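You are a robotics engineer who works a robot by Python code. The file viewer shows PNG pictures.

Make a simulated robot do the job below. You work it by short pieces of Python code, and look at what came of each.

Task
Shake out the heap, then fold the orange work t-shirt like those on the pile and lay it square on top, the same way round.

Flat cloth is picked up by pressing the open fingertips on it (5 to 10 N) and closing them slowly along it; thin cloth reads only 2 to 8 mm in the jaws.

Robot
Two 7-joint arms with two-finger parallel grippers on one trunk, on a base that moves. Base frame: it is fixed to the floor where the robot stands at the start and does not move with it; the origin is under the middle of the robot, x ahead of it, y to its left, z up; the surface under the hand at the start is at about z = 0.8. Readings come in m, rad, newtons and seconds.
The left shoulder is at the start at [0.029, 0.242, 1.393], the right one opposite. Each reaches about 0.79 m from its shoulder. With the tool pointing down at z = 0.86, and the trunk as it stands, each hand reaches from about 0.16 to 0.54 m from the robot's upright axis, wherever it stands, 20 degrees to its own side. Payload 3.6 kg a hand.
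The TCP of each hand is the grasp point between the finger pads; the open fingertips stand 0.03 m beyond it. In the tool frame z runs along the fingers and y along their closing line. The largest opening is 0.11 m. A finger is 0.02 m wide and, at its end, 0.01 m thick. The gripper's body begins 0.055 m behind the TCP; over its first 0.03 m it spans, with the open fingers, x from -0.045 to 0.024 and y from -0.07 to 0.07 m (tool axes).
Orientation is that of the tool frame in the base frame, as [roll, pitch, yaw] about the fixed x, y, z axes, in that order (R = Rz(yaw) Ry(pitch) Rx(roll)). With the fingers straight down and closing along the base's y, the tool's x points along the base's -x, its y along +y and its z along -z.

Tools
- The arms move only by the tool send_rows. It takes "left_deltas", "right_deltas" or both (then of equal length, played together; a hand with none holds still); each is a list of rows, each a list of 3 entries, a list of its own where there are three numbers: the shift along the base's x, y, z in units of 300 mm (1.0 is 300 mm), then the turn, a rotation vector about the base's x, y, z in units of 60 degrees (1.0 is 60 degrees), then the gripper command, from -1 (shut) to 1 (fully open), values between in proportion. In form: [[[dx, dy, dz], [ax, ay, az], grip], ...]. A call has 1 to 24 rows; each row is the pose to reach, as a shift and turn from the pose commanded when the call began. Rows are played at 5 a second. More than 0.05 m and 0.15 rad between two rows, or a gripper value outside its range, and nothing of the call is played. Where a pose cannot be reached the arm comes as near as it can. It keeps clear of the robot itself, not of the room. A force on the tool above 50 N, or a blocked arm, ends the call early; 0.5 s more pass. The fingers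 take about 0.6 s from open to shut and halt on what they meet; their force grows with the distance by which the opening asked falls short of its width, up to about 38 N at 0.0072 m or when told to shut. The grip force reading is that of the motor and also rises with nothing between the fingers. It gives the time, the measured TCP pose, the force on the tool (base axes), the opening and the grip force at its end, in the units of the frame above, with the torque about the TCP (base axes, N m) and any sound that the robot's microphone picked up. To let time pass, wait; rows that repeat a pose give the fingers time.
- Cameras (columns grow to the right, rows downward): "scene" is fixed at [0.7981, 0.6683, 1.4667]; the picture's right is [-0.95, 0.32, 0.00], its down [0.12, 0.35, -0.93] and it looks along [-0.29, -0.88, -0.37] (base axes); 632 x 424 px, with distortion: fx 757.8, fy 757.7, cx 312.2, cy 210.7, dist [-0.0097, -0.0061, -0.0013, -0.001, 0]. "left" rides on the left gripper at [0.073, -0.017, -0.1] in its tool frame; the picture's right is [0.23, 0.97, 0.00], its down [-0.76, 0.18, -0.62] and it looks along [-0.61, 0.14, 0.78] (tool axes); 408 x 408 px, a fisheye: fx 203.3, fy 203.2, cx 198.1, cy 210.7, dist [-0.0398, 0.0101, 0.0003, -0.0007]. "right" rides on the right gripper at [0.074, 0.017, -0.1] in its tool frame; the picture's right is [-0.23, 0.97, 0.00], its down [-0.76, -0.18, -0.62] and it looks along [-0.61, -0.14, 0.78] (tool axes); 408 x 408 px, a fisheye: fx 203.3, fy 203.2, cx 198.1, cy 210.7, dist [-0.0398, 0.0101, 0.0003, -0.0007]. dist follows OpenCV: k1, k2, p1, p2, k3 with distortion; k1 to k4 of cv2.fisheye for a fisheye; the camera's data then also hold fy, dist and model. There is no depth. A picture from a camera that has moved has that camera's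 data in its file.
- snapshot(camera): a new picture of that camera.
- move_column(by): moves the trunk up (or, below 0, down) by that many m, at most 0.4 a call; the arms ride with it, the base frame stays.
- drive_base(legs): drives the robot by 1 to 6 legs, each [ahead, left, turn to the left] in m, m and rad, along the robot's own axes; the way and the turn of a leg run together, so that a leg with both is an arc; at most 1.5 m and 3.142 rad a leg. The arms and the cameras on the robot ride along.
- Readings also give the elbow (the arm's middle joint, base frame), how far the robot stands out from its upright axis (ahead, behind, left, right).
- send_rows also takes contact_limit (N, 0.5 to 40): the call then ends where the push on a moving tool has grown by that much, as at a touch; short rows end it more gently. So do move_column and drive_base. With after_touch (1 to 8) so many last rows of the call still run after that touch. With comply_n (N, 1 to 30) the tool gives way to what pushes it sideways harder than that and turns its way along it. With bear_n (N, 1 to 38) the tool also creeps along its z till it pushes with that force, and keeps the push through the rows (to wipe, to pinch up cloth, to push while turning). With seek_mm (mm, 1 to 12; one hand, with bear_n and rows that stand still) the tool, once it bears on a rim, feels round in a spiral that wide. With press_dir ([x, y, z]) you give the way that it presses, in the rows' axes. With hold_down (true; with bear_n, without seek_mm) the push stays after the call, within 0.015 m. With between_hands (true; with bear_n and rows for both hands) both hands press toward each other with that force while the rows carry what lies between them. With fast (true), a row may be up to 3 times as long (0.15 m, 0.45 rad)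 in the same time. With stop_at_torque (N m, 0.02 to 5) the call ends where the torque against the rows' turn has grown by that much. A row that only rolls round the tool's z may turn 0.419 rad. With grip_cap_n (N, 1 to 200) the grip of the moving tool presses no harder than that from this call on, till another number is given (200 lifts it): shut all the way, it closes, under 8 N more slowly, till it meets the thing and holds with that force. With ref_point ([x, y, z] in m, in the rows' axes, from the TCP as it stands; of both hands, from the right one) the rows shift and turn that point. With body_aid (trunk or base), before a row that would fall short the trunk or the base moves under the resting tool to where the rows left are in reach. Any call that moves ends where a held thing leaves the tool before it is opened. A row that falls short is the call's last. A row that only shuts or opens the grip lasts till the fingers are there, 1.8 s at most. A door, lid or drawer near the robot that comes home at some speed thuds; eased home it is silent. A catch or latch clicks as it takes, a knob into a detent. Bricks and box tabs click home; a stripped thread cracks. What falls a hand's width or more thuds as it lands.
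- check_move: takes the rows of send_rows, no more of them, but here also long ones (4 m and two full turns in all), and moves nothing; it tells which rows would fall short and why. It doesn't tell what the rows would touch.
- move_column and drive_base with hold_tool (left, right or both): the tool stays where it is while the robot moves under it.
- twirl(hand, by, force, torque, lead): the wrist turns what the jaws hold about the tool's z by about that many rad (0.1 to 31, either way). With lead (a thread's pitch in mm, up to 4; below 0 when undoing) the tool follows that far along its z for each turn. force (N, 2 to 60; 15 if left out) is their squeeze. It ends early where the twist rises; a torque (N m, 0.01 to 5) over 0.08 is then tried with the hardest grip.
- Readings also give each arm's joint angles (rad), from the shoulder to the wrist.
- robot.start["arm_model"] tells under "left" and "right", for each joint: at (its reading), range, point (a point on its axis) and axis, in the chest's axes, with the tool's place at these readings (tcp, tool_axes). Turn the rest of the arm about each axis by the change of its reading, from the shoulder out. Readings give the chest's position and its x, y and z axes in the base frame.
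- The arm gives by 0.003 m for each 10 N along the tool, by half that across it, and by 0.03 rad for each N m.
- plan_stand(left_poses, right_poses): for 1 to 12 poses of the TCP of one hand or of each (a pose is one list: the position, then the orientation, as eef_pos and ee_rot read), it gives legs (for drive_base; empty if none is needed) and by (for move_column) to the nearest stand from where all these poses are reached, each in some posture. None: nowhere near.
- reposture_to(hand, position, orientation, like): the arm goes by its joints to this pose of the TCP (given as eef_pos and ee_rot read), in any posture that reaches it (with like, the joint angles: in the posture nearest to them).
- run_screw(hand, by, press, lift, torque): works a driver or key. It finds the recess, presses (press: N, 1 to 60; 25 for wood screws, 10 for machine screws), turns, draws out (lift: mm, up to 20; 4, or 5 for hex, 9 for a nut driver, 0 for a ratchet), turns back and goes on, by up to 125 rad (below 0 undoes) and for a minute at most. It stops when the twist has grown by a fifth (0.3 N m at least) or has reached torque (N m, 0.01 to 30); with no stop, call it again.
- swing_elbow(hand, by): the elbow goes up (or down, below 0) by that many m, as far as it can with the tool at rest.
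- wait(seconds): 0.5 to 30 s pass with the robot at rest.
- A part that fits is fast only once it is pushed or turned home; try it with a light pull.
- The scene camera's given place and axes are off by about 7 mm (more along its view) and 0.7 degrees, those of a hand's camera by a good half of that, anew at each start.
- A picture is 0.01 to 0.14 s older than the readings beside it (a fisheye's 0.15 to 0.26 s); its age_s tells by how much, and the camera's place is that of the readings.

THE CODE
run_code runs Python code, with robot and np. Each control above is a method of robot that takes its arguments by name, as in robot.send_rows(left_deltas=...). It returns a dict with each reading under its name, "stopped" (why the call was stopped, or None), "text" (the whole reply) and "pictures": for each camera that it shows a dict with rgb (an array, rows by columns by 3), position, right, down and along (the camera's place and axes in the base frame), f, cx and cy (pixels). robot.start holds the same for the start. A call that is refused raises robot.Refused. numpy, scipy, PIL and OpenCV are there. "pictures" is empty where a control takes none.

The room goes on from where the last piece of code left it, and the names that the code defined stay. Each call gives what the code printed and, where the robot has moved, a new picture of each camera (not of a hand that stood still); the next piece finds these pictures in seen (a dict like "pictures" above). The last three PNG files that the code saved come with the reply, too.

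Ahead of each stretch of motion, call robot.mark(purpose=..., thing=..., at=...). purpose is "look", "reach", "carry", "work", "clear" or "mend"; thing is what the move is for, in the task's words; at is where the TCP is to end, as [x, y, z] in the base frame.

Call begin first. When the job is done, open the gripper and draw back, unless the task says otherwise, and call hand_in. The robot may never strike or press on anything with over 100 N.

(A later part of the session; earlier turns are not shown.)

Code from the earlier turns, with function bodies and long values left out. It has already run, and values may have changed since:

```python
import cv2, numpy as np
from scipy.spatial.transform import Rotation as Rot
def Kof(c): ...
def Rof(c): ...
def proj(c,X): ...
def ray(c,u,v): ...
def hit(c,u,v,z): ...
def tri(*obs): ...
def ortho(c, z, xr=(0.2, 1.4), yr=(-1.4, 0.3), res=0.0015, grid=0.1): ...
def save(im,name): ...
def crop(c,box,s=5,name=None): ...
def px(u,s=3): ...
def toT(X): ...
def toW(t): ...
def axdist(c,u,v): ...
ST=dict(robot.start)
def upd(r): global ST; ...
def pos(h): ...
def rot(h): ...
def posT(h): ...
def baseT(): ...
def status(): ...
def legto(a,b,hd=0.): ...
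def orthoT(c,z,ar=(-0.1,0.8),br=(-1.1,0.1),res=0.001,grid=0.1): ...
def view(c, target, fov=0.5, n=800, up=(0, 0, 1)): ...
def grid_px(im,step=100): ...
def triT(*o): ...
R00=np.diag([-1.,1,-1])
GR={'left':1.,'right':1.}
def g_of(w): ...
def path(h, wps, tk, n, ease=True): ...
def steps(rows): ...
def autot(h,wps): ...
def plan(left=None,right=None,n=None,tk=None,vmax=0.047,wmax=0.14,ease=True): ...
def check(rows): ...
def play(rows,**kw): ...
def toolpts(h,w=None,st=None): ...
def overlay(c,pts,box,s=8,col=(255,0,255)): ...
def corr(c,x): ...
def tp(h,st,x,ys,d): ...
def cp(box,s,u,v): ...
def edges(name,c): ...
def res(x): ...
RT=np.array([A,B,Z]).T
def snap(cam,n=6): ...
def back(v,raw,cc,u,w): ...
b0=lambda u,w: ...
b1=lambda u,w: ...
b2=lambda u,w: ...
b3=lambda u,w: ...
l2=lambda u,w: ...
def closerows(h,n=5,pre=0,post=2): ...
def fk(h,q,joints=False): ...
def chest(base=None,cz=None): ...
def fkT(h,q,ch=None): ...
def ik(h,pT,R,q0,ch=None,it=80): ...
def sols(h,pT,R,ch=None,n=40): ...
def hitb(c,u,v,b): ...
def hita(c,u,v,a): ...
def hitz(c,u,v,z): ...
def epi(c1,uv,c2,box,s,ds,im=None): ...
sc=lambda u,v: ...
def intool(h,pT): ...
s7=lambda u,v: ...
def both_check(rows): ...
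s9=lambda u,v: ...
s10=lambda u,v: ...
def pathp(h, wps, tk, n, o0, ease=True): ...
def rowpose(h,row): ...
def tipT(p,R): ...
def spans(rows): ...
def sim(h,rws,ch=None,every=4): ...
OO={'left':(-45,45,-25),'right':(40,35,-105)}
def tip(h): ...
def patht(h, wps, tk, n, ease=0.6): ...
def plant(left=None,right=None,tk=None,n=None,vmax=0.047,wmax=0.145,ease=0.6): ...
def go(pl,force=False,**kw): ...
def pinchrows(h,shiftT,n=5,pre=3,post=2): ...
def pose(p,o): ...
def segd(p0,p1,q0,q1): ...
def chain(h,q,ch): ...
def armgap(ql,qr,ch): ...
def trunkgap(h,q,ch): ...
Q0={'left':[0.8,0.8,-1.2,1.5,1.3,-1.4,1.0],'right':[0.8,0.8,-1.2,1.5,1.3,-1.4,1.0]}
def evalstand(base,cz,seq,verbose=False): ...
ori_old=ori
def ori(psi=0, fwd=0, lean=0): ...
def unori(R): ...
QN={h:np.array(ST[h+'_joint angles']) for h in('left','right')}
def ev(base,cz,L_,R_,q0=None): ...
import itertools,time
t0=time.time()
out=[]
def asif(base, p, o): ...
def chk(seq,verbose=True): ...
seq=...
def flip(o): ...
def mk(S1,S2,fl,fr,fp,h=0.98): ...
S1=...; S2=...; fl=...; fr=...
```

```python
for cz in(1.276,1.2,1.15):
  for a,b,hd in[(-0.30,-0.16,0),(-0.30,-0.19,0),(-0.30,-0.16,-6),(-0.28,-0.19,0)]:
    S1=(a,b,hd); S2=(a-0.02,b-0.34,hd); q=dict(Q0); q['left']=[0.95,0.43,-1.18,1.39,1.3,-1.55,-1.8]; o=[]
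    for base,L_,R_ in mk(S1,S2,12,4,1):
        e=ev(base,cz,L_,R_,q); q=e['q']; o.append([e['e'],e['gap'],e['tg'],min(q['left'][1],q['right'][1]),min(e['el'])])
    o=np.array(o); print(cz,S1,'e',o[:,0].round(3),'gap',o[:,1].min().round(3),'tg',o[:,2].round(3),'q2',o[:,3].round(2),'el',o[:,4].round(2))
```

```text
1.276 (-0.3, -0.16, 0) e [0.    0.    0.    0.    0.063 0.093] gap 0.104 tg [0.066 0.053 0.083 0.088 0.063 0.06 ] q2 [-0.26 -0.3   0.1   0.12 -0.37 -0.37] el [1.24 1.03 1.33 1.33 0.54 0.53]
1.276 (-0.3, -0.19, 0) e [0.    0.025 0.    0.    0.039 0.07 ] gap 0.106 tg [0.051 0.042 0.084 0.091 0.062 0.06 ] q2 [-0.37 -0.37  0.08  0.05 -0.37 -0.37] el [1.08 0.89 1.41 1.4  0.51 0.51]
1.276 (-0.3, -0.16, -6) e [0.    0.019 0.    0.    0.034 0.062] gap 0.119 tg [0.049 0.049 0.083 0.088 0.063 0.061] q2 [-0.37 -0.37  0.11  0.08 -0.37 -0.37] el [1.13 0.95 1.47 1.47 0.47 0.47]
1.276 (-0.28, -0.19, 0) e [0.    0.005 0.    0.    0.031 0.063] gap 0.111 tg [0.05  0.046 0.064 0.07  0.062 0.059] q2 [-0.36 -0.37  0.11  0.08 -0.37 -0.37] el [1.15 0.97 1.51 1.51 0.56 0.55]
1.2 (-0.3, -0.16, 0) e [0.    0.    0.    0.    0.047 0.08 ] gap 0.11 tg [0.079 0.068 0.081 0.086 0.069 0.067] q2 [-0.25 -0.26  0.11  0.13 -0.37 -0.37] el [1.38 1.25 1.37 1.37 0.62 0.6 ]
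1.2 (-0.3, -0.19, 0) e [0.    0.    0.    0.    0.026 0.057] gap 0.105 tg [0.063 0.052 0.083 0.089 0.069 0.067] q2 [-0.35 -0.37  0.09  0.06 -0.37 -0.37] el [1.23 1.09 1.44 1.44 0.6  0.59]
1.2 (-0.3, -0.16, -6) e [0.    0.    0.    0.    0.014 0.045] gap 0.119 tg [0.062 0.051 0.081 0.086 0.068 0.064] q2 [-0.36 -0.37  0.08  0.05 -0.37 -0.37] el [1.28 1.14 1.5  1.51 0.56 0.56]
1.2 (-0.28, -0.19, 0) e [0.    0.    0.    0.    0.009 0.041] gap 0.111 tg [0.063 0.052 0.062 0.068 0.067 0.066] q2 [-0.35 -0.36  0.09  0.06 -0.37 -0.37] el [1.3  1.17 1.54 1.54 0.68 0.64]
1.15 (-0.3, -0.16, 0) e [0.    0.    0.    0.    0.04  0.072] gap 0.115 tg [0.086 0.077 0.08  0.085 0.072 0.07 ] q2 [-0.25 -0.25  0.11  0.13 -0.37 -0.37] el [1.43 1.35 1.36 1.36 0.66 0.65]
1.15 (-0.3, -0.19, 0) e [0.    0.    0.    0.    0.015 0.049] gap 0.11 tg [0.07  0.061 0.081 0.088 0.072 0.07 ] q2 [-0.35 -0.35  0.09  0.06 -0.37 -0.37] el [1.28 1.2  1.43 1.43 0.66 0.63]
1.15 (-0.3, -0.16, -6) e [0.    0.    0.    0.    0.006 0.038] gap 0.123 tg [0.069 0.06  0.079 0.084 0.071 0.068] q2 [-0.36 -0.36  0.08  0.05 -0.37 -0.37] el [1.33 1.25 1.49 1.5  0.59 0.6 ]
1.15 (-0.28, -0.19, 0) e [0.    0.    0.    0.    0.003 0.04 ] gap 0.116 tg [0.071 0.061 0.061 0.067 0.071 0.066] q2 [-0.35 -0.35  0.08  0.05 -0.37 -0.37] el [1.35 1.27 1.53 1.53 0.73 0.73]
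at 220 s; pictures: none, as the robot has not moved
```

```python
robot.mark(purpose='reach',thing='hem of the orange t-shirt',at=toW([0.225,-0.03,0.83]).tolist())
r=upd(robot.drive_base(legs=[legto(-0.30,-0.16,0.0)],hold_tool='left')); status(); print(r['stopped'],tip('left').round(3),tip('right').round(3))
```

```text
stopped None t 224.7 base [-0.299 -0.159 -0.001] chest z 1.2756
left T [ 0.1114 -0.0918  0.9784] z [ 0.33 -0.06 -0.94] y [0.89 0.35 0.29] F [ 0.3 -0.2 -0.3] w 0.05 gf 0.0 elb [-0.03  0.19  1.09] q [ 0.92  0.44 -1.18  2.06  1.42 -2.16  0.84]
right T [ 0.0332 -0.4348  0.9778] z [ 0.02  0.35 -0.94] y [-1.    0.07  0.  ] F [ 0.3  0.3 -0.2] w 0.0497 gf 0.1 elb [-0.18 -0.7   1.19] q [ 0.59  1.29 -0.82  2.22  1.84 -1.44 -0.3 ]
None [ 0.121 -0.094  0.95 ] [ 0.034 -0.424  0.95 ]
at 225 s; pictures: scene, right, left
```

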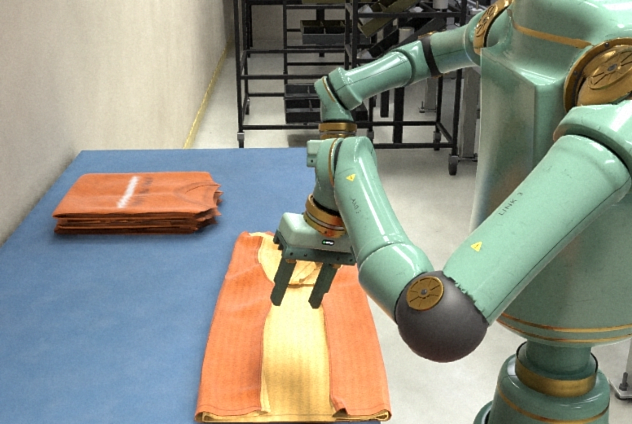

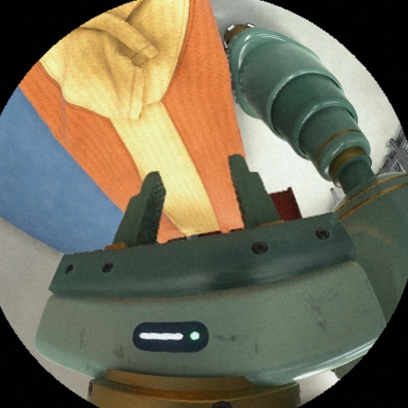

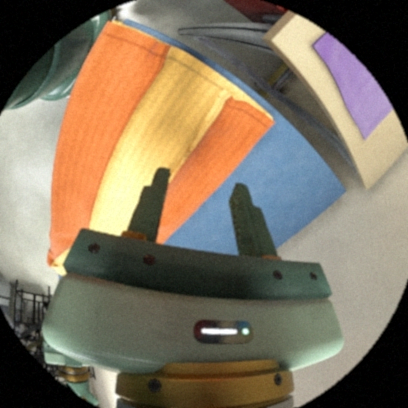

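```python
g=g_of(0.044)
OLh=flip((0,12,-5)); ORh=(0,4,-5)
pl=plant(left=[([0.20,-0.045,0.91],(-140,-3,10),g),([0.228,-0.03,0.832],OLh,g)],right=[([0.04,-0.15,0.915],(25,9,-3),g),([0.035,-0.03,0.832],ORh,g)],tk=[0.65,1])
for h in('left','right'): print(steps(pl[0][h])); sim(h,pl[0][h],every=4)
robot.mark(purpose='reach',thing='hem corners of the orange t-shirt',at=toW([0.228,-0.03,0.86]).tolist())
go(pl)
```

```text
(np.float64(0.01582558548745477), np.float64(0.13968357522423222))
left 0 [ 0.92  0.46 -1.15  2.04  1.41 -2.12  0.7 ] 0.0
left 4 [ 0.94  0.5  -1.09  1.88  1.48 -1.96  0.03] 0.0
left 8 [ 0.96  0.47 -1.07  1.67  1.51 -1.9  -0.7 ] 0.0
left 12 [ 0.93  0.43 -1.08  1.49  1.38 -1.76 -1.4 ] 0.0
left 15 [ 0.89  0.42 -1.11  1.38  1.25 -1.57 -1.83] 0.0
(np.float64(0.03096719361564594), np.float64(0.11483862406951828))
right 0 [ 0.61  1.23 -0.85  2.27  1.74 -1.49 -0.07] 0.0
right 4 [ 0.79  0.81 -1.1   2.34  1.52 -1.9   0.93] 0.0
right 8 [ 0.94  0.32 -1.36  2.07  1.56 -2.23  1.79] 0.0
right 12 [ 0.92 -0.05 -1.44  1.6   1.5  -2.21  2.12] 0.0
right 15 [ 0.86 -0.26 -1.45  1.21  1.34 -2.04  2.1 ] 0.0
16 rows: every row is in reach
stopped None t 228.5 base [-0.299 -0.16  -0.001] chest z 1.2754
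left T [ 0.2215 -0.0271  0.8612] z [ 0.21 -0.09 -0.97] y [-0.   -1.    0.09] F [-0.5 -0.1 -0.2] w 0.0443 gf 0.1 elb [-0.03  0.19  1.08] q [ 0.9   0.42 -1.13  1.38  1.26 -1.56 -1.83]
right T [ 0.0328 -0.0267  0.8621] z [ 0.07 -0.09 -0.99] y [ 0.    1.   -0.09] F [ 0.1 -0.2  0. ] w 0.0436 gf 0.1 elb [-0.04 -0.29  1.07] q [ 0.87 -0.27 -1.45  1.21  1.35 -2.05  2.1 ]
tips [ 0.228 -0.03   0.832] [ 0.035 -0.029  0.832]
at 228 s; pictures: scene, right, left
```

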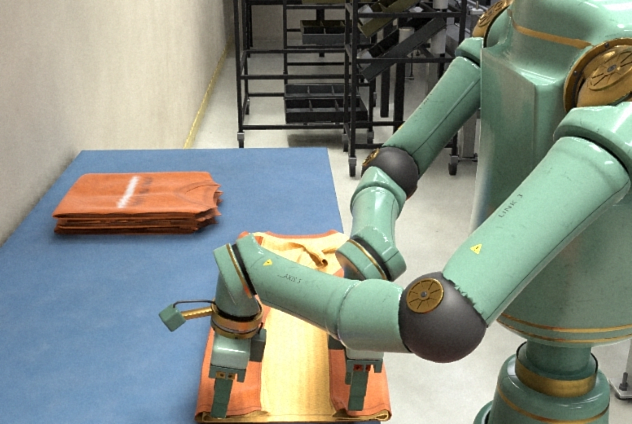

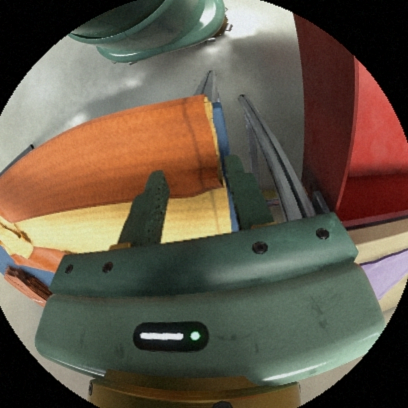

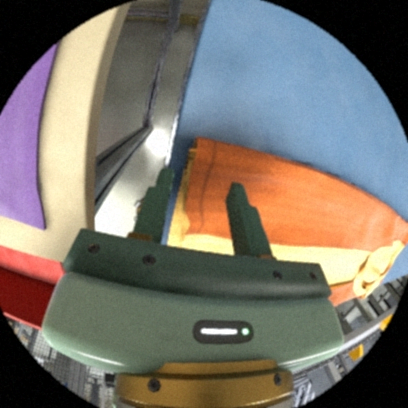

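```python
cs=snap('scene',6); cl=snap('left',6); cr=snap('right',6)
save(orthoT(cl,0.803,(0.15,0.31),(-0.12,0.04),0.0002,0.02),'l.png')
save(orthoT(cr,0.801,(-0.05,0.11),(-0.12,0.04),0.0002,0.02),'r.png')
crop(cs,(180,340,410,424),4,'s.png')
```

```text
at 228 s; pictures: l.png, r.png, s.png
```

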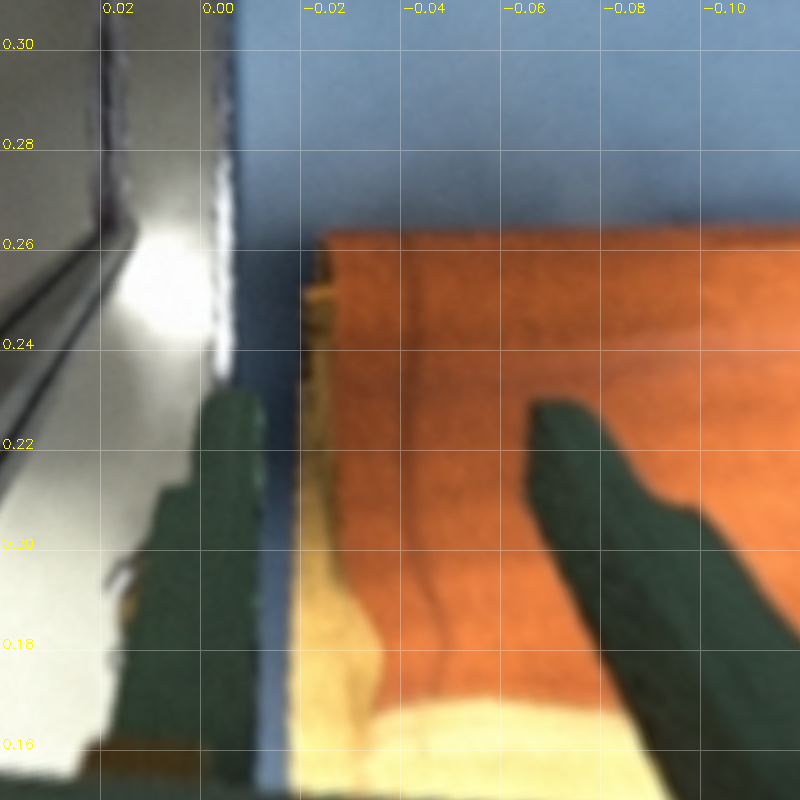

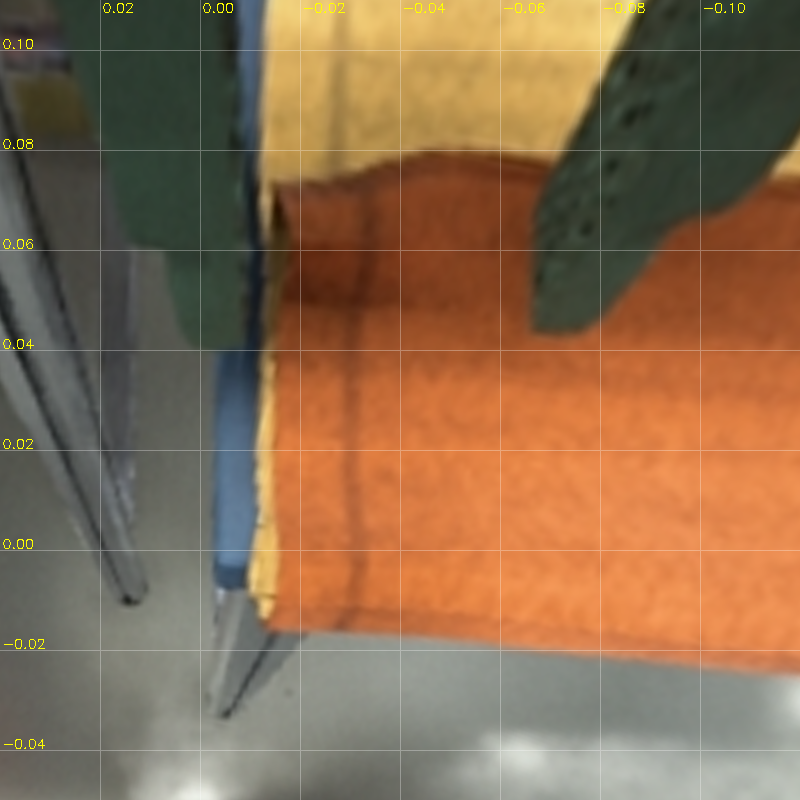

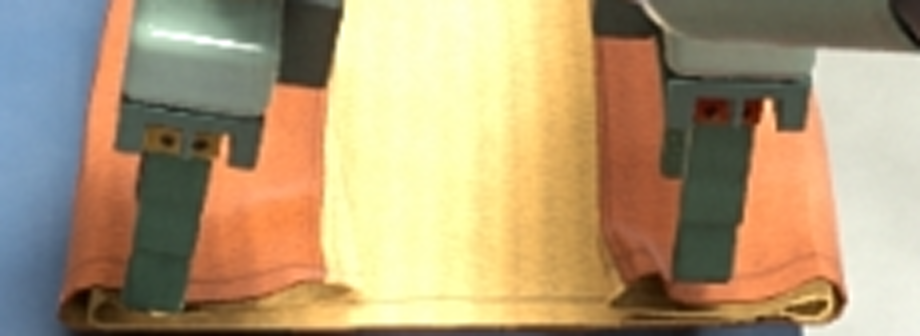

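```python
robot.mark(purpose='reach',thing='hem corners of the orange t-shirt',at=toW([0.226,-0.038,0.838]).tolist())
go(plant(left=[([0.226,-0.038,0.814],OLh,g)],right=[([0.034,-0.030,0.809],ORh,g)],n=3))
F0={h:(np.array(ST[h+'_force']),np.array(ST[h+'_wrist_torque'])) for h in('left','right')}
still=lambda h,n:[[[0,0,0],[0,0,0],GR[h]] for _ in range(n)]
r=play({h:still(h,6) for h in('left','right')},bear_n=6,press_dir=[0,0,-1],hold_down=True); status()
for h in('left','right'): print(h,tip(h).round(4),'dF',(RT.T@(np.array(ST[h+'_force'])-F0[h][0])).round(1),'dT',(RT.T@(np.array(ST[h+'_wrist_torque'])-F0[h][1])).round(3))
```

```text
3 rows: every row is in reach
stopped None t 229.7 base [-0.299 -0.16  -0.001] chest z 1.2754
left T [ 0.2198 -0.0351  0.8433] z [ 0.21 -0.09 -0.97] y [ 0.   -1.    0.09] F [ 0.4 -0.1 -0.4] w 0.0443 gf 0.0 elb [-0.03  0.18  1.08] q [ 0.88  0.39 -1.15  1.34  1.22 -1.51 -1.84]
right T [ 0.0318 -0.0273  0.8391] z [ 0.07 -0.08 -0.99] y [ 0.    1.   -0.08] F [ 0.2 -0.4 -0.1] w 0.0436 gf 0.0 elb [-0.05 -0.29  1.06] q [ 0.84 -0.27 -1.47  1.15  1.28 -1.95  2.03]
tips [ 0.226 -0.038  0.814] [ 0.034 -0.03   0.809]
stopped None t 231.0 base [-0.299 -0.16  -0.001] chest z 1.2754
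left T [ 0.2198 -0.0353  0.8369] z [ 0.21 -0.08 -0.97] y [ 0.   -1.    0.08] F [ 1.1 -0.1  4.9] w 0.0443 gf 0.1 elb [-0.03  0.17  1.07] q [ 0.88  0.38 -1.15  1.32  1.2  -1.48 -1.86]
right T [ 0.0319 -0.027   0.8322] z [ 0.07 -0.08 -0.99] y [-0.    1.   -0.08] F [-0.9 -2.6  7.4] w 0.0436 gf 0.1 elb [-0.05 -0.29  1.06] q [ 0.83 -0.28 -1.48  1.12  1.26 -1.92  2.01]
left [ 0.2262 -0.0377  0.8077] dF [ 0.6 -0.   5.3] dT [ 0.123 -0.112  0.   ]
right [ 0.034  -0.0295  0.8024] dF [-1.1 -2.3  7.5] dT [-0.028  0.065  0.04 ]
at 231 s; pictures: scene, right, left
```

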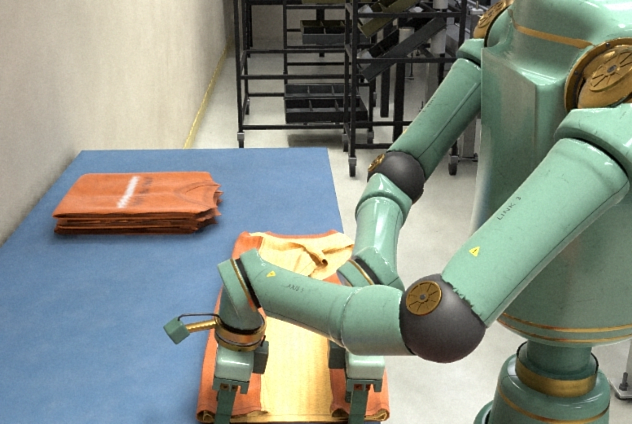

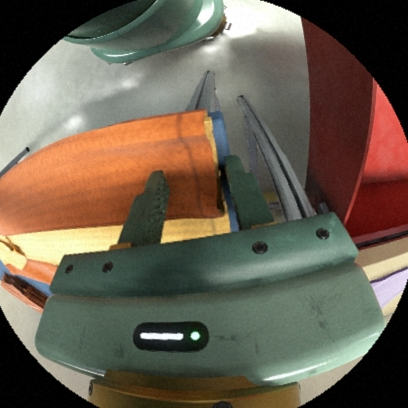

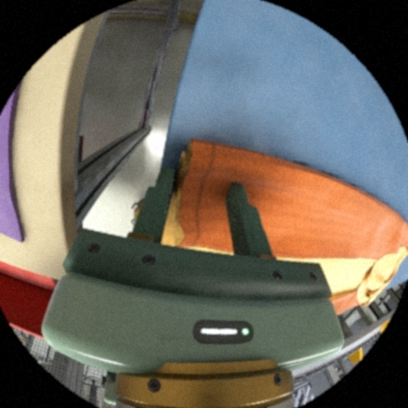

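```python
cs=snap('scene',4); cl=snap('left',4); cr=snap('right',4)
crop(cl,(140,120,280,240),6,'l.png'); crop(cr,(130,95,270,215),6,'r.png')
crop(cs,(180,360,410,424),4,'s.png')
```

```text
at 231 s; pictures: l.png, r.png, s.png
```

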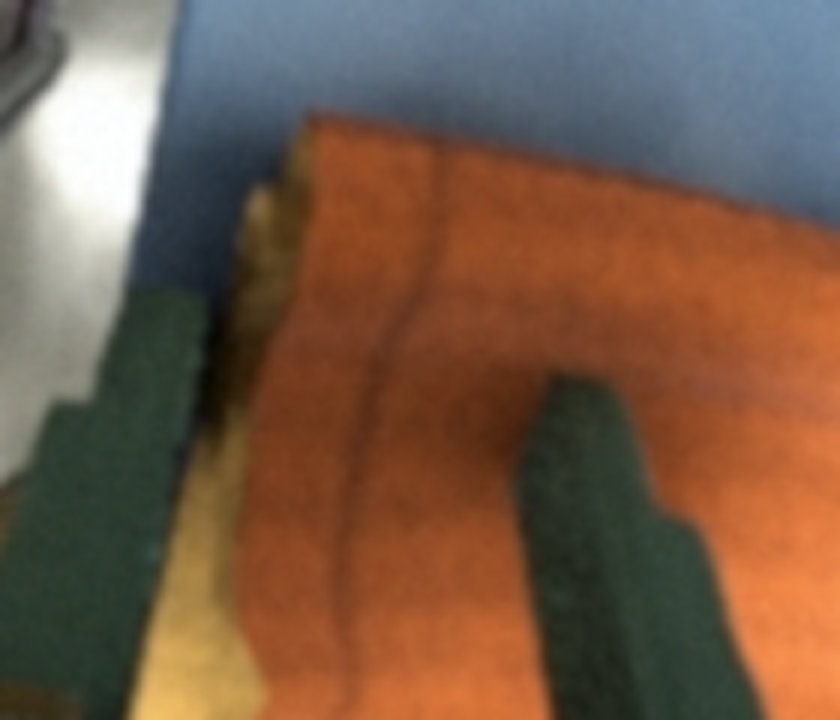

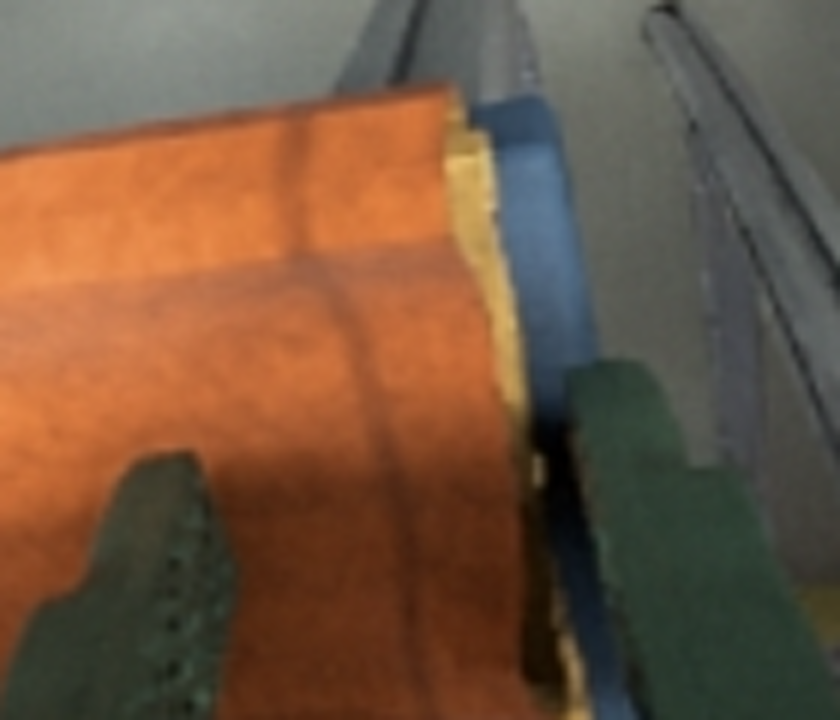

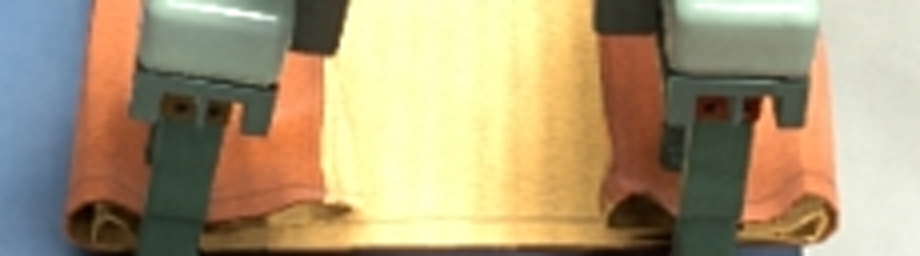

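```python
robot.mark(purpose='reach',thing='hem corners of the orange t-shirt',at=toW([0.22,-0.053,0.837]).tolist())
r=play({h:pinchrows(h,[0,-0.018,0],n=7,pre=0,post=2) for h in('left','right')},bear_n=6,press_dir=[0,0,-1]); status()
print(tip('left').round(4),tip('right').round(4))
cs=snap('scene',4); cl=snap('left',4); cr=snap('right',4)
crop(cl,(140,120,280,240),6,'l.png'); crop(cr,(130,95,270,215),6,'r.png')
crop(cs,(180,360,410,424),4,'s.png')
```

```text
stopped None t 233.2 base [-0.299 -0.16  -0.001] chest z 1.2753
left T [ 0.2193 -0.0531  0.8378] z [ 0.21 -0.09 -0.97] y [ 0.   -1.    0.09] F [0.3 1.1 5.2] w 0.0061 gf 8.1 elb [-0.03  0.16  1.07] q [ 0.88  0.34 -1.16  1.3   1.19 -1.49 -1.83]
right T [ 0.0316 -0.0449  0.8333] z [ 0.07 -0.08 -0.99] y [-0.    1.   -0.08] F [0.2 1.  5.5] w 0.0068 gf 5.3 elb [-0.05 -0.31  1.06] q [ 0.83 -0.2  -1.47  1.23  1.27 -1.95  2.04]
[ 0.2256 -0.0558  0.8086] [ 0.0337 -0.0472  0.8035]
at 233 s; pictures: scene, right, left, l.png, r.png, s.png
```

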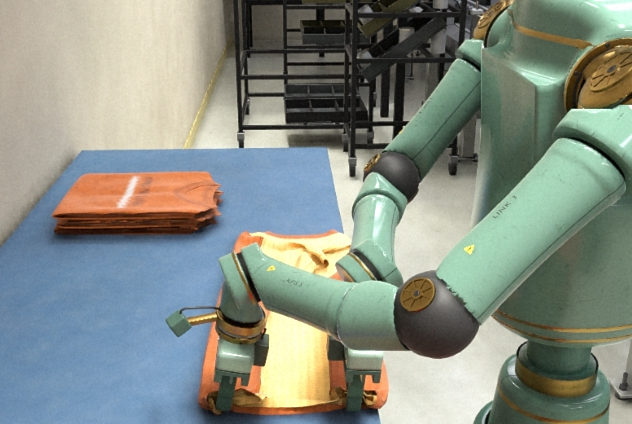

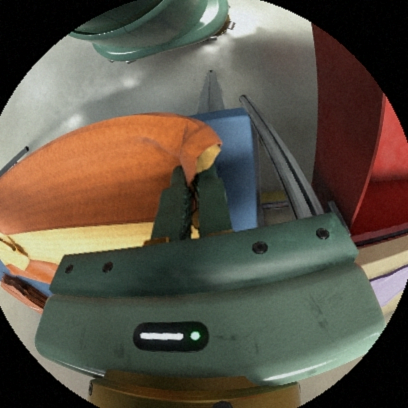

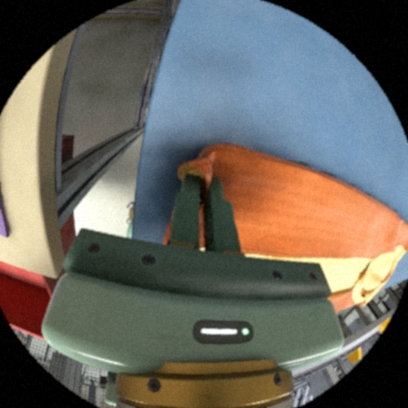

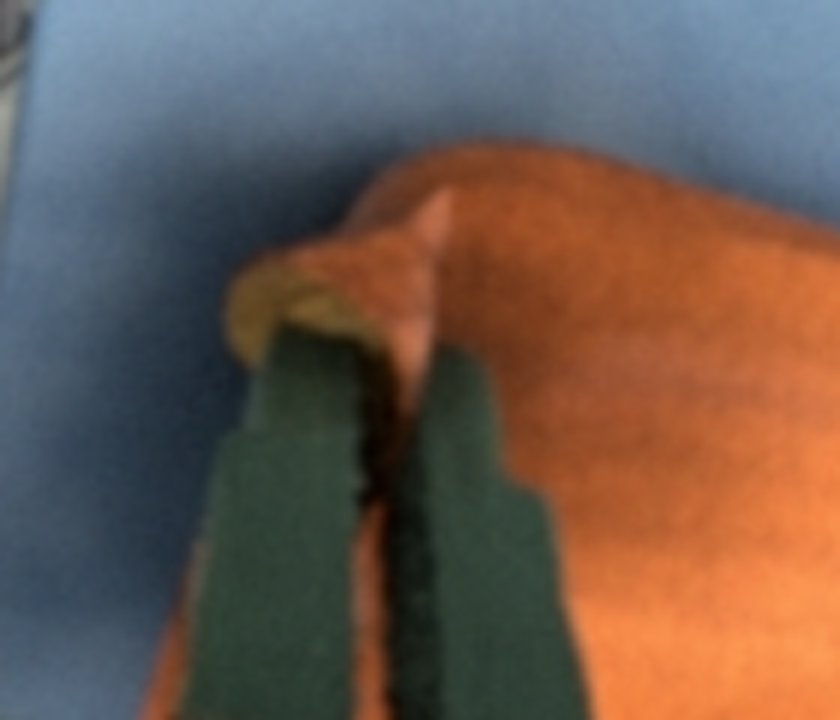

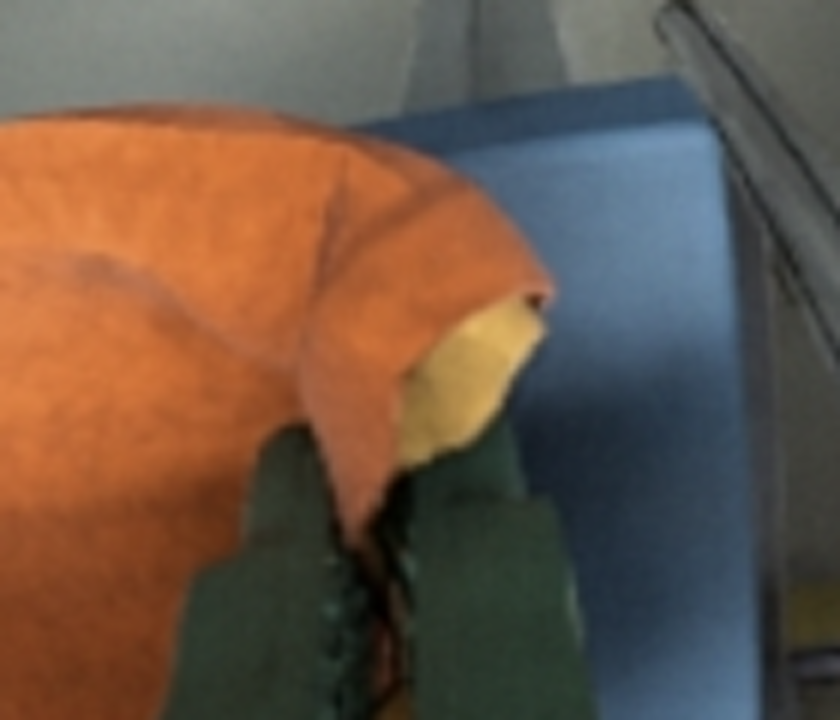

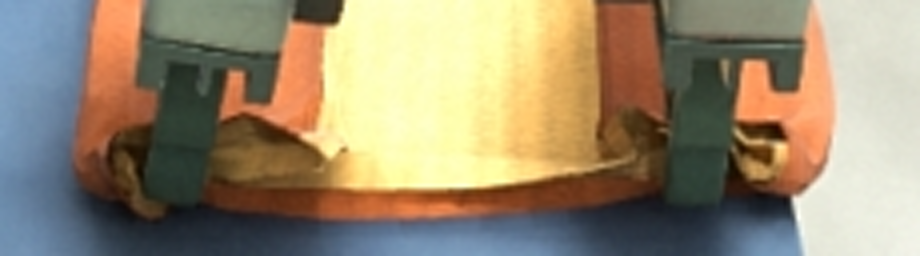

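```python
OLv=flip((0,12,0)); ORv=(0,4,0)
pl=plant(left=[([0.223,-0.10,0.875],flip((0,12,-4)),-1),([0.216,-0.218,1.0],OLv,-1)],right=[([0.031,-0.091,0.87],(0,4,-4),-1),([0.024,-0.208,0.995],ORv,-1)],n=10)
for h in('left','right'): print(steps(pl[0][h])); sim(h,pl[0][h],every=3)
robot.mark(purpose='work',thing='fold the orange t-shirt in half',at=toW([0.21,-0.218,1.03]).tolist())
go(pl)
```

```text
(np.float64(0.02932911573780991), np.float64(0.01184315530303114))
left 0 [ 0.91  0.33 -1.16  1.33  1.22 -1.56 -1.78] 0.0
left 3 [ 1.    0.25 -1.16  1.4   1.34 -1.79 -1.58] 0.0
left 6 [ 1.14  0.1  -1.18  1.37  1.48 -2.   -1.38] 0.0
left 9 [ 1.25 -0.07 -1.18  1.24  1.58 -2.12 -1.28] 0.0
(np.float64(0.02923601665315825), np.float64(0.011843155303031105))
right 0 [ 0.84 -0.17 -1.46  1.32  1.33 -2.03  2.1 ] 0.0
right 3 [ 0.92 -0.   -1.41  1.66  1.6  -2.29  2.35] 0.0
right 6 [ 1.06  0.19 -1.38  1.97  1.88 -2.39  2.53] 0.0
right 9 [ 1.17  0.37 -1.33  2.18  2.05 -2.38  2.58] 0.0
10 rows: every row is in reach
stopped None t 235.7 base [-0.299 -0.16  -0.001] chest z 1.2758
left T [ 0.2098 -0.2179  1.0268] z [ 0.21  0.01 -0.98] y [ 0.   -1.   -0.01] F [-0.3  0.3 -0.4] w 0.0058 gf 6.9 elb [0.04 0.03 1.16] q [ 1.25 -0.07 -1.2   1.24  1.59 -2.12 -1.27]
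right T [ 0.0217 -0.2089  1.023 ] z [ 0.07 -0.01 -1.  ] y [ 0.    1.   -0.01] F [ 0.3 -0.3 -0.4] w 0.0036 gf 37.5 elb [ 0.02 -0.49  1.15] q [ 1.2   0.38 -1.36  2.18  2.03 -2.34  2.57]
tips [ 0.216 -0.218  0.997] [ 0.024 -0.209  0.993]
at 236 s; pictures: scene, right, left
```

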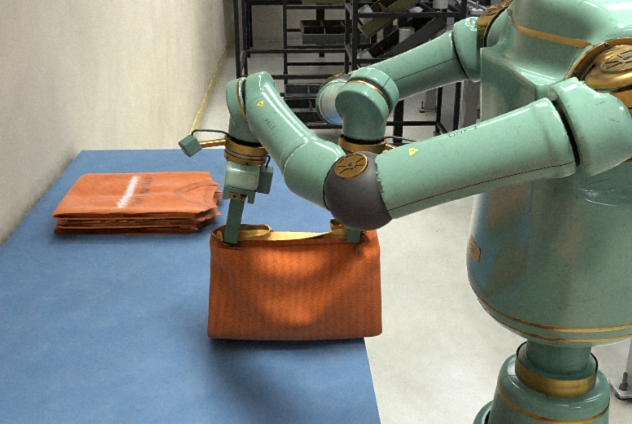

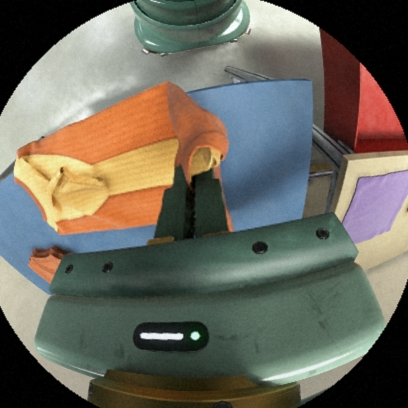

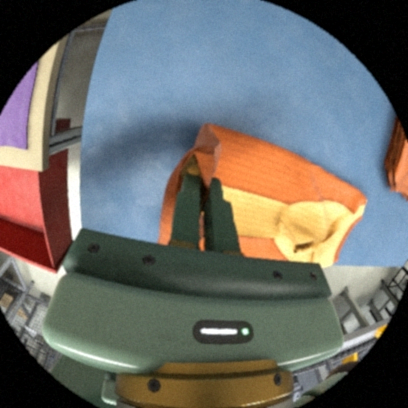

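```python
robot.mark(purpose='work',thing='fold the orange t-shirt in half',at=toW([0.20,-0.45,1.03]).tolist())
r=upd(robot.drive_base(legs=[legto(-0.311,-0.39,0.0)])); status(); print(tip('left').round(3),tip('right').round(3))
QN={h:np.array(ST[h+'_joint angles']) for h in('left','right')}
pl_,pr_=tip('left'),tip('right')
for S2 in [(-0.30,-0.56,-10),(-0.30,-0.54,-15),(-0.29,-0.52,-20)]:
    print(S2)
    chk([(S2,(pl_,OLv),(pr_,ORv)),(S2,([0.196,-0.622,0.83],flip((0,12,10))),([0.004,-0.61,0.825],(0,4,10))),(S2,([0.196,-0.65,0.808],flip((0,12,10))),([0.004,-0.645,0.803],(0,4,10))),(S2,([0.196,-0.625,0.81],flip((0,12,18))),([0.004,-0.62,0.805],(0,4,18)))])
```

```text
stopped None t 238.6 base [-0.314 -0.394  0.001] chest z 1.2759
left T [ 0.1984 -0.4468  1.0265] z [ 0.21  0.   -0.98] y [ 0. -1. -0.] F [-0.3  0.  -0.2] w 0.0058 gf 6.5 elb [ 0.02 -0.2   1.16] q [ 1.25 -0.07 -1.2   1.24  1.59 -2.12 -1.27]
right T [ 0.0102 -0.4382  1.0224] z [ 0.07 -0.01 -1.  ] y [ 0.    1.   -0.01] F [ 0.3 -0.  -0.3] w 0.004 gf 37.8 elb [ 0.01 -0.72  1.15] q [ 1.2   0.38 -1.36  2.18  2.03 -2.34  2.57]
[ 0.205 -0.447  0.997] [ 0.012 -0.438  0.992]
(-0.3, -0.56, -10)
every row is in reach
0.0 gap 0.138 tg 0.067 [ 1.05  0.67 -1.05  1.83  1.74 -2.15 -1.25] [ 1.11 -0.34 -1.38  1.47  1.85 -2.34  2.37]
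0.0 gap 0.137 tg 0.074 [ 0.95 -0.04 -1.28  0.98  1.19 -1.84 -1.41] [ 0.61  0.31 -1.25  1.83  1.25 -1.84  1.7 ]
0.0 gap 0.136 tg 0.081 [ 0.97 -0.19 -1.31  0.7   1.12 -1.67 -1.53] [ 0.57  0.4  -1.23  1.82  1.2  -1.74  1.59]
0.0 gap 0.135 tg 0.076 [ 0.98 -0.23 -1.33  0.63  1.12 -1.78 -1.51] [ 0.53  0.4  -1.19  1.81  1.19 -1.58  1.48]
(-0.3, -0.54, -15)
every row is in reach
0.0 gap 0.145 tg 0.064 [ 1.03  0.74 -1.05  1.9   1.76 -2.15 -1.16] [ 1.09 -0.36 -1.39  1.49  1.85 -2.36  2.31]
0.0 gap 0.142 tg 0.081 [ 0.95  0.01 -1.27  1.02  1.22 -1.87 -1.34] [ 0.6   0.27 -1.23  1.79  1.26 -1.85  1.6 ]
0.0 gap 0.141 tg 0.089 [ 0.96 -0.13 -1.29  0.76  1.14 -1.71 -1.45] [ 0.57  0.36 -1.2   1.77  1.22 -1.75  1.48]
0.0 gap 0.14 tg 0.085 [ 0.97 -0.16 -1.31  0.69  1.16 -1.83 -1.42] [ 0.53  0.36 -1.17  1.76  1.23 -1.61  1.37]
(-0.29, -0.52, -20)
every row is in reach
0.0 gap 0.152 tg 0.061 [ 1.02  0.82 -1.06  1.99  1.79 -2.16 -1.04] [ 1.07 -0.36 -1.41  1.53  1.87 -2.37  2.3 ]
0.0 gap 0.149 tg 0.081 [ 0.93  0.08 -1.27  1.11  1.26 -1.93 -1.22] [ 0.59  0.26 -1.22  1.78  1.27 -1.87  1.52]
0.0 gap 0.148 tg 0.099 [ 0.95 -0.05 -1.29  0.87  1.18 -1.78 -1.32] [ 0.56  0.34 -1.19  1.76  1.24 -1.77  1.39]
0.0 gap 0.148 tg 0.095 [ 0.95 -0.08 -1.31  0.81  1.21 -1.91 -1.29] [ 0.53  0.33 -1.15  1.74  1.26 -1.64  1.29]
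at 239 s; pictures: scene, right, left
```

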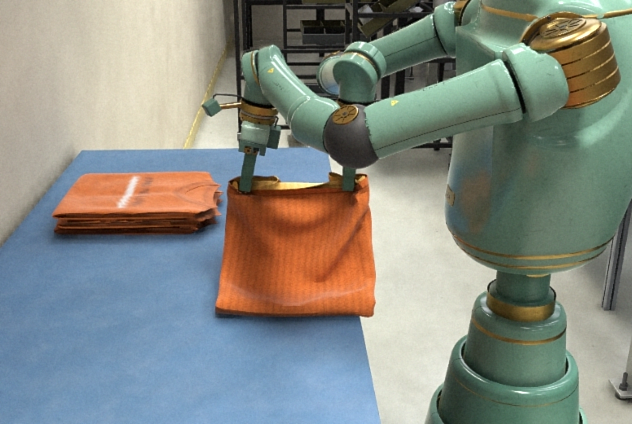

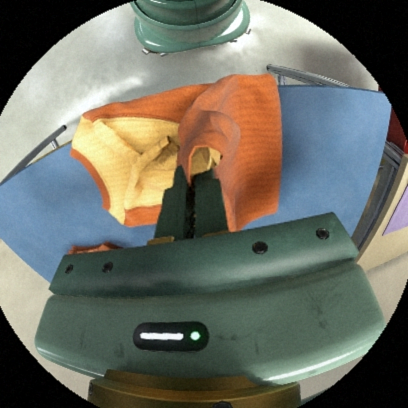

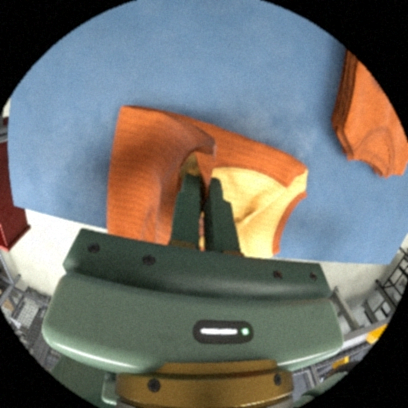

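```python
robot.mark(purpose='work',thing='fold the orange t-shirt in half',at=toW([0.198,-0.447,1.026]).tolist())
r=upd(robot.drive_base(legs=[legto(-0.292,-0.515,np.radians(-18))],hold_tool='both')); status(); print(tip('left').round(3),tip('right').round(3))
cs=snap('scene',4); cl=snap('left',6); cr=snap('right',6)
save(orthoT(cl,0.803,(-0.12,0.36),(-0.74,-0.26),0.0006,0.05),'l.png')
save(orthoT(cr,0.801,(-0.12,0.36),(-0.74,-0.26),0.0006,0.05),'r.png')
```

```text
stopped None t 242.5 base [-0.29  -0.511 -0.304] chest z 1.2758
left T [ 0.1973 -0.4437  1.0264] z [ 0.21  0.01 -0.98] y [ 0.   -1.   -0.01] F [-0.8 -0.5 -0.3] w 0.0058 gf 6.7 elb [ 0.09 -0.17  1.16] q [ 1.12  0.78 -1.13  2.03  1.81 -2.17 -0.98]
right T [ 0.0096 -0.4362  1.0221] z [ 0.07 -0.01 -1.  ] y [ 0.    1.   -0.01] F [ 0.2 -0.1 -0.4] w 0.0036 gf 38.2 elb [-0.04 -0.72  1.15] q [ 1.17 -0.32 -1.45  1.63  1.93 -2.36  2.41]
[ 0.204 -0.443  0.997] [ 0.012 -0.436  0.992]
at 243 s; pictures: scene, left, l.png, r.png
```

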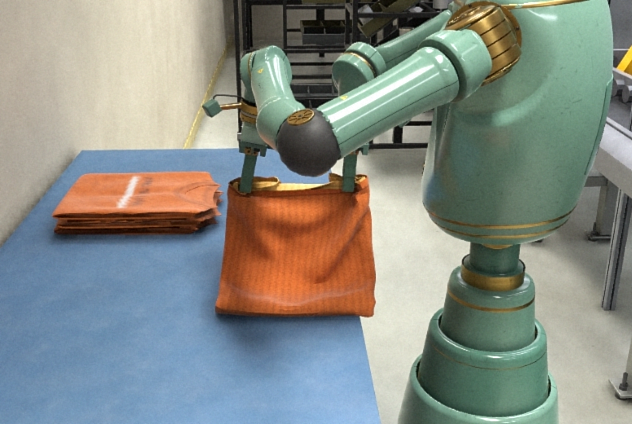

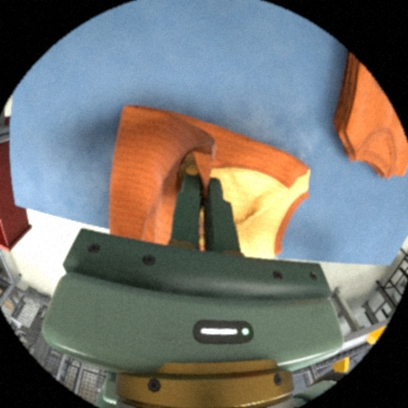

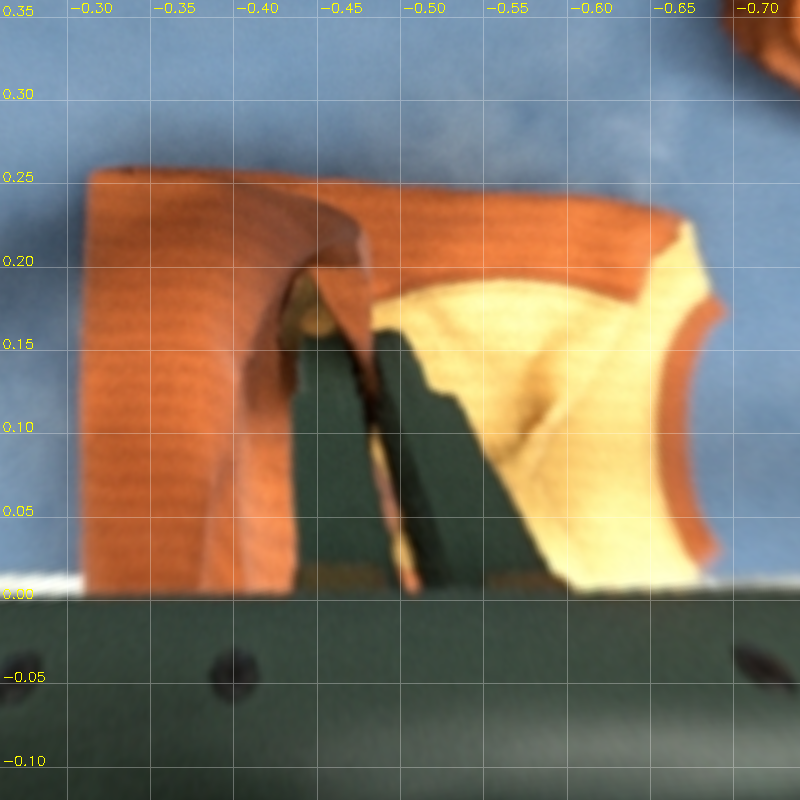

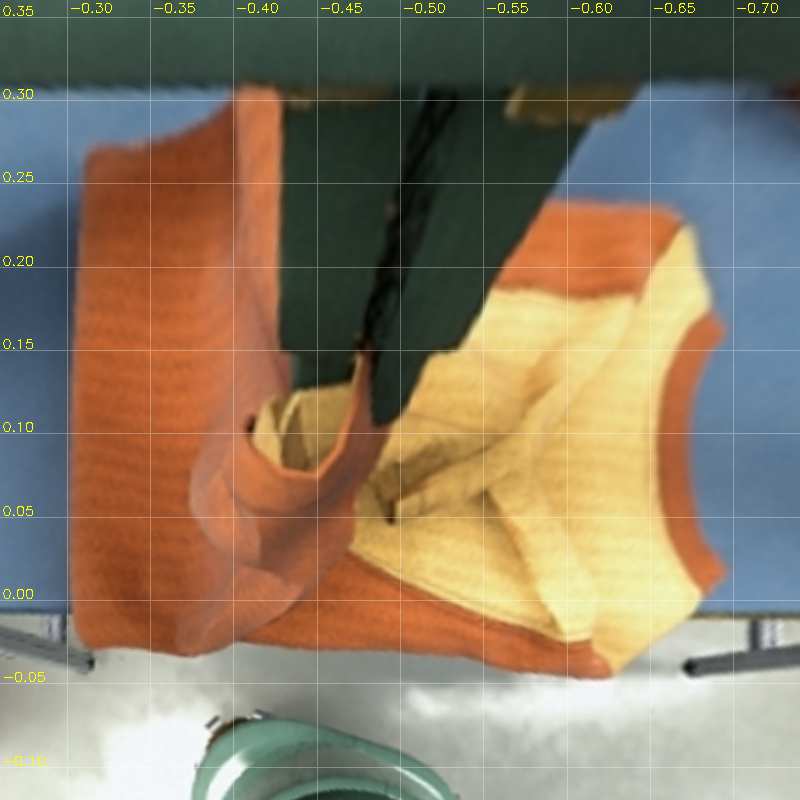

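```python
OLe=flip((0,12,10)); ORe=(0,4,10)
pl=plant(left=[([0.197,-0.625,0.830],OLe,-1)],right=[([0.005,-0.613,0.825],ORe,-1)],n=12)
for h in('left','right'): print(steps(pl[0][h])); sim(h,pl[0][h],every=4)
robot.mark(purpose='work',thing='fold the orange t-shirt in half',at=toW([0.191,-0.63,0.86]).tolist())
go(pl)
cs=snap('scene',4); cl=snap('left',6); cr=snap('right',6)
save(orthoT(cl,0.81,(-0.12,0.36),(-0.76,-0.28),0.0006,0.05),'l.png')
save(orthoT(cr,0.806,(-0.12,0.36),(-0.76,-0.28),0.0006,0.05),'r.png')
crop(cs,(190,190,410,330),4,'s.png')
```

```text
(np.float64(0.024261226261462827), np.float64(0.016877576273625725))
left 0 [ 1.11  0.74 -1.14  2.    1.77 -2.17 -0.98] 0.0
left 4 [ 1.06  0.5  -1.23  1.78  1.61 -2.16 -0.97] 0.0
left 8 [ 1.02  0.22 -1.29  1.41  1.41 -2.06 -1.07] 0.0
left 11 [ 1.01  0.03 -1.33  1.1   1.28 -1.92 -1.18] 0.0
(np.float64(0.023923153196900252), np.float64(0.019603998867870193))
right 0 [ 1.13 -0.26 -1.45  1.68  1.88 -2.34  2.38] 0.0
right 4 [ 0.93 -0.02 -1.41  1.84  1.65 -2.26  2.18] 0.0
right 8 [ 0.73  0.23 -1.31  1.9   1.38 -2.03  1.82] 0.0
right 11 [ 0.65  0.35 -1.27  1.88  1.27 -1.84  1.59] 0.0
12 rows: every row is in reach
stopped None t 245.5 base [-0.289 -0.511 -0.303] chest z 1.2757
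left T [ 0.1904 -0.6296  0.8591] z [ 0.21  0.17 -0.96] y [ 0.   -0.99 -0.17] F [-0.8 -0.5 -0.2] w 0.0058 gf 6.5 elb [ 0.07 -0.39  1.09] q [ 1.01  0.04 -1.35  1.12  1.29 -1.92 -1.17]
right T [ 0.0032 -0.6184  0.8546] z [ 0.07  0.17 -0.98] y [0.   0.99 0.17] F [0.2 0.4 0. ] w 0.004 gf 38.3 elb [-0.18 -0.89  1.03] q [ 0.67  0.35 -1.28  1.89  1.28 -1.84  1.61]
tips [ 0.197 -0.625  0.83 ] [ 0.005 -0.613  0.825]
at 246 s; pictures: scene, right, left, l.png, r.png, s.png
```

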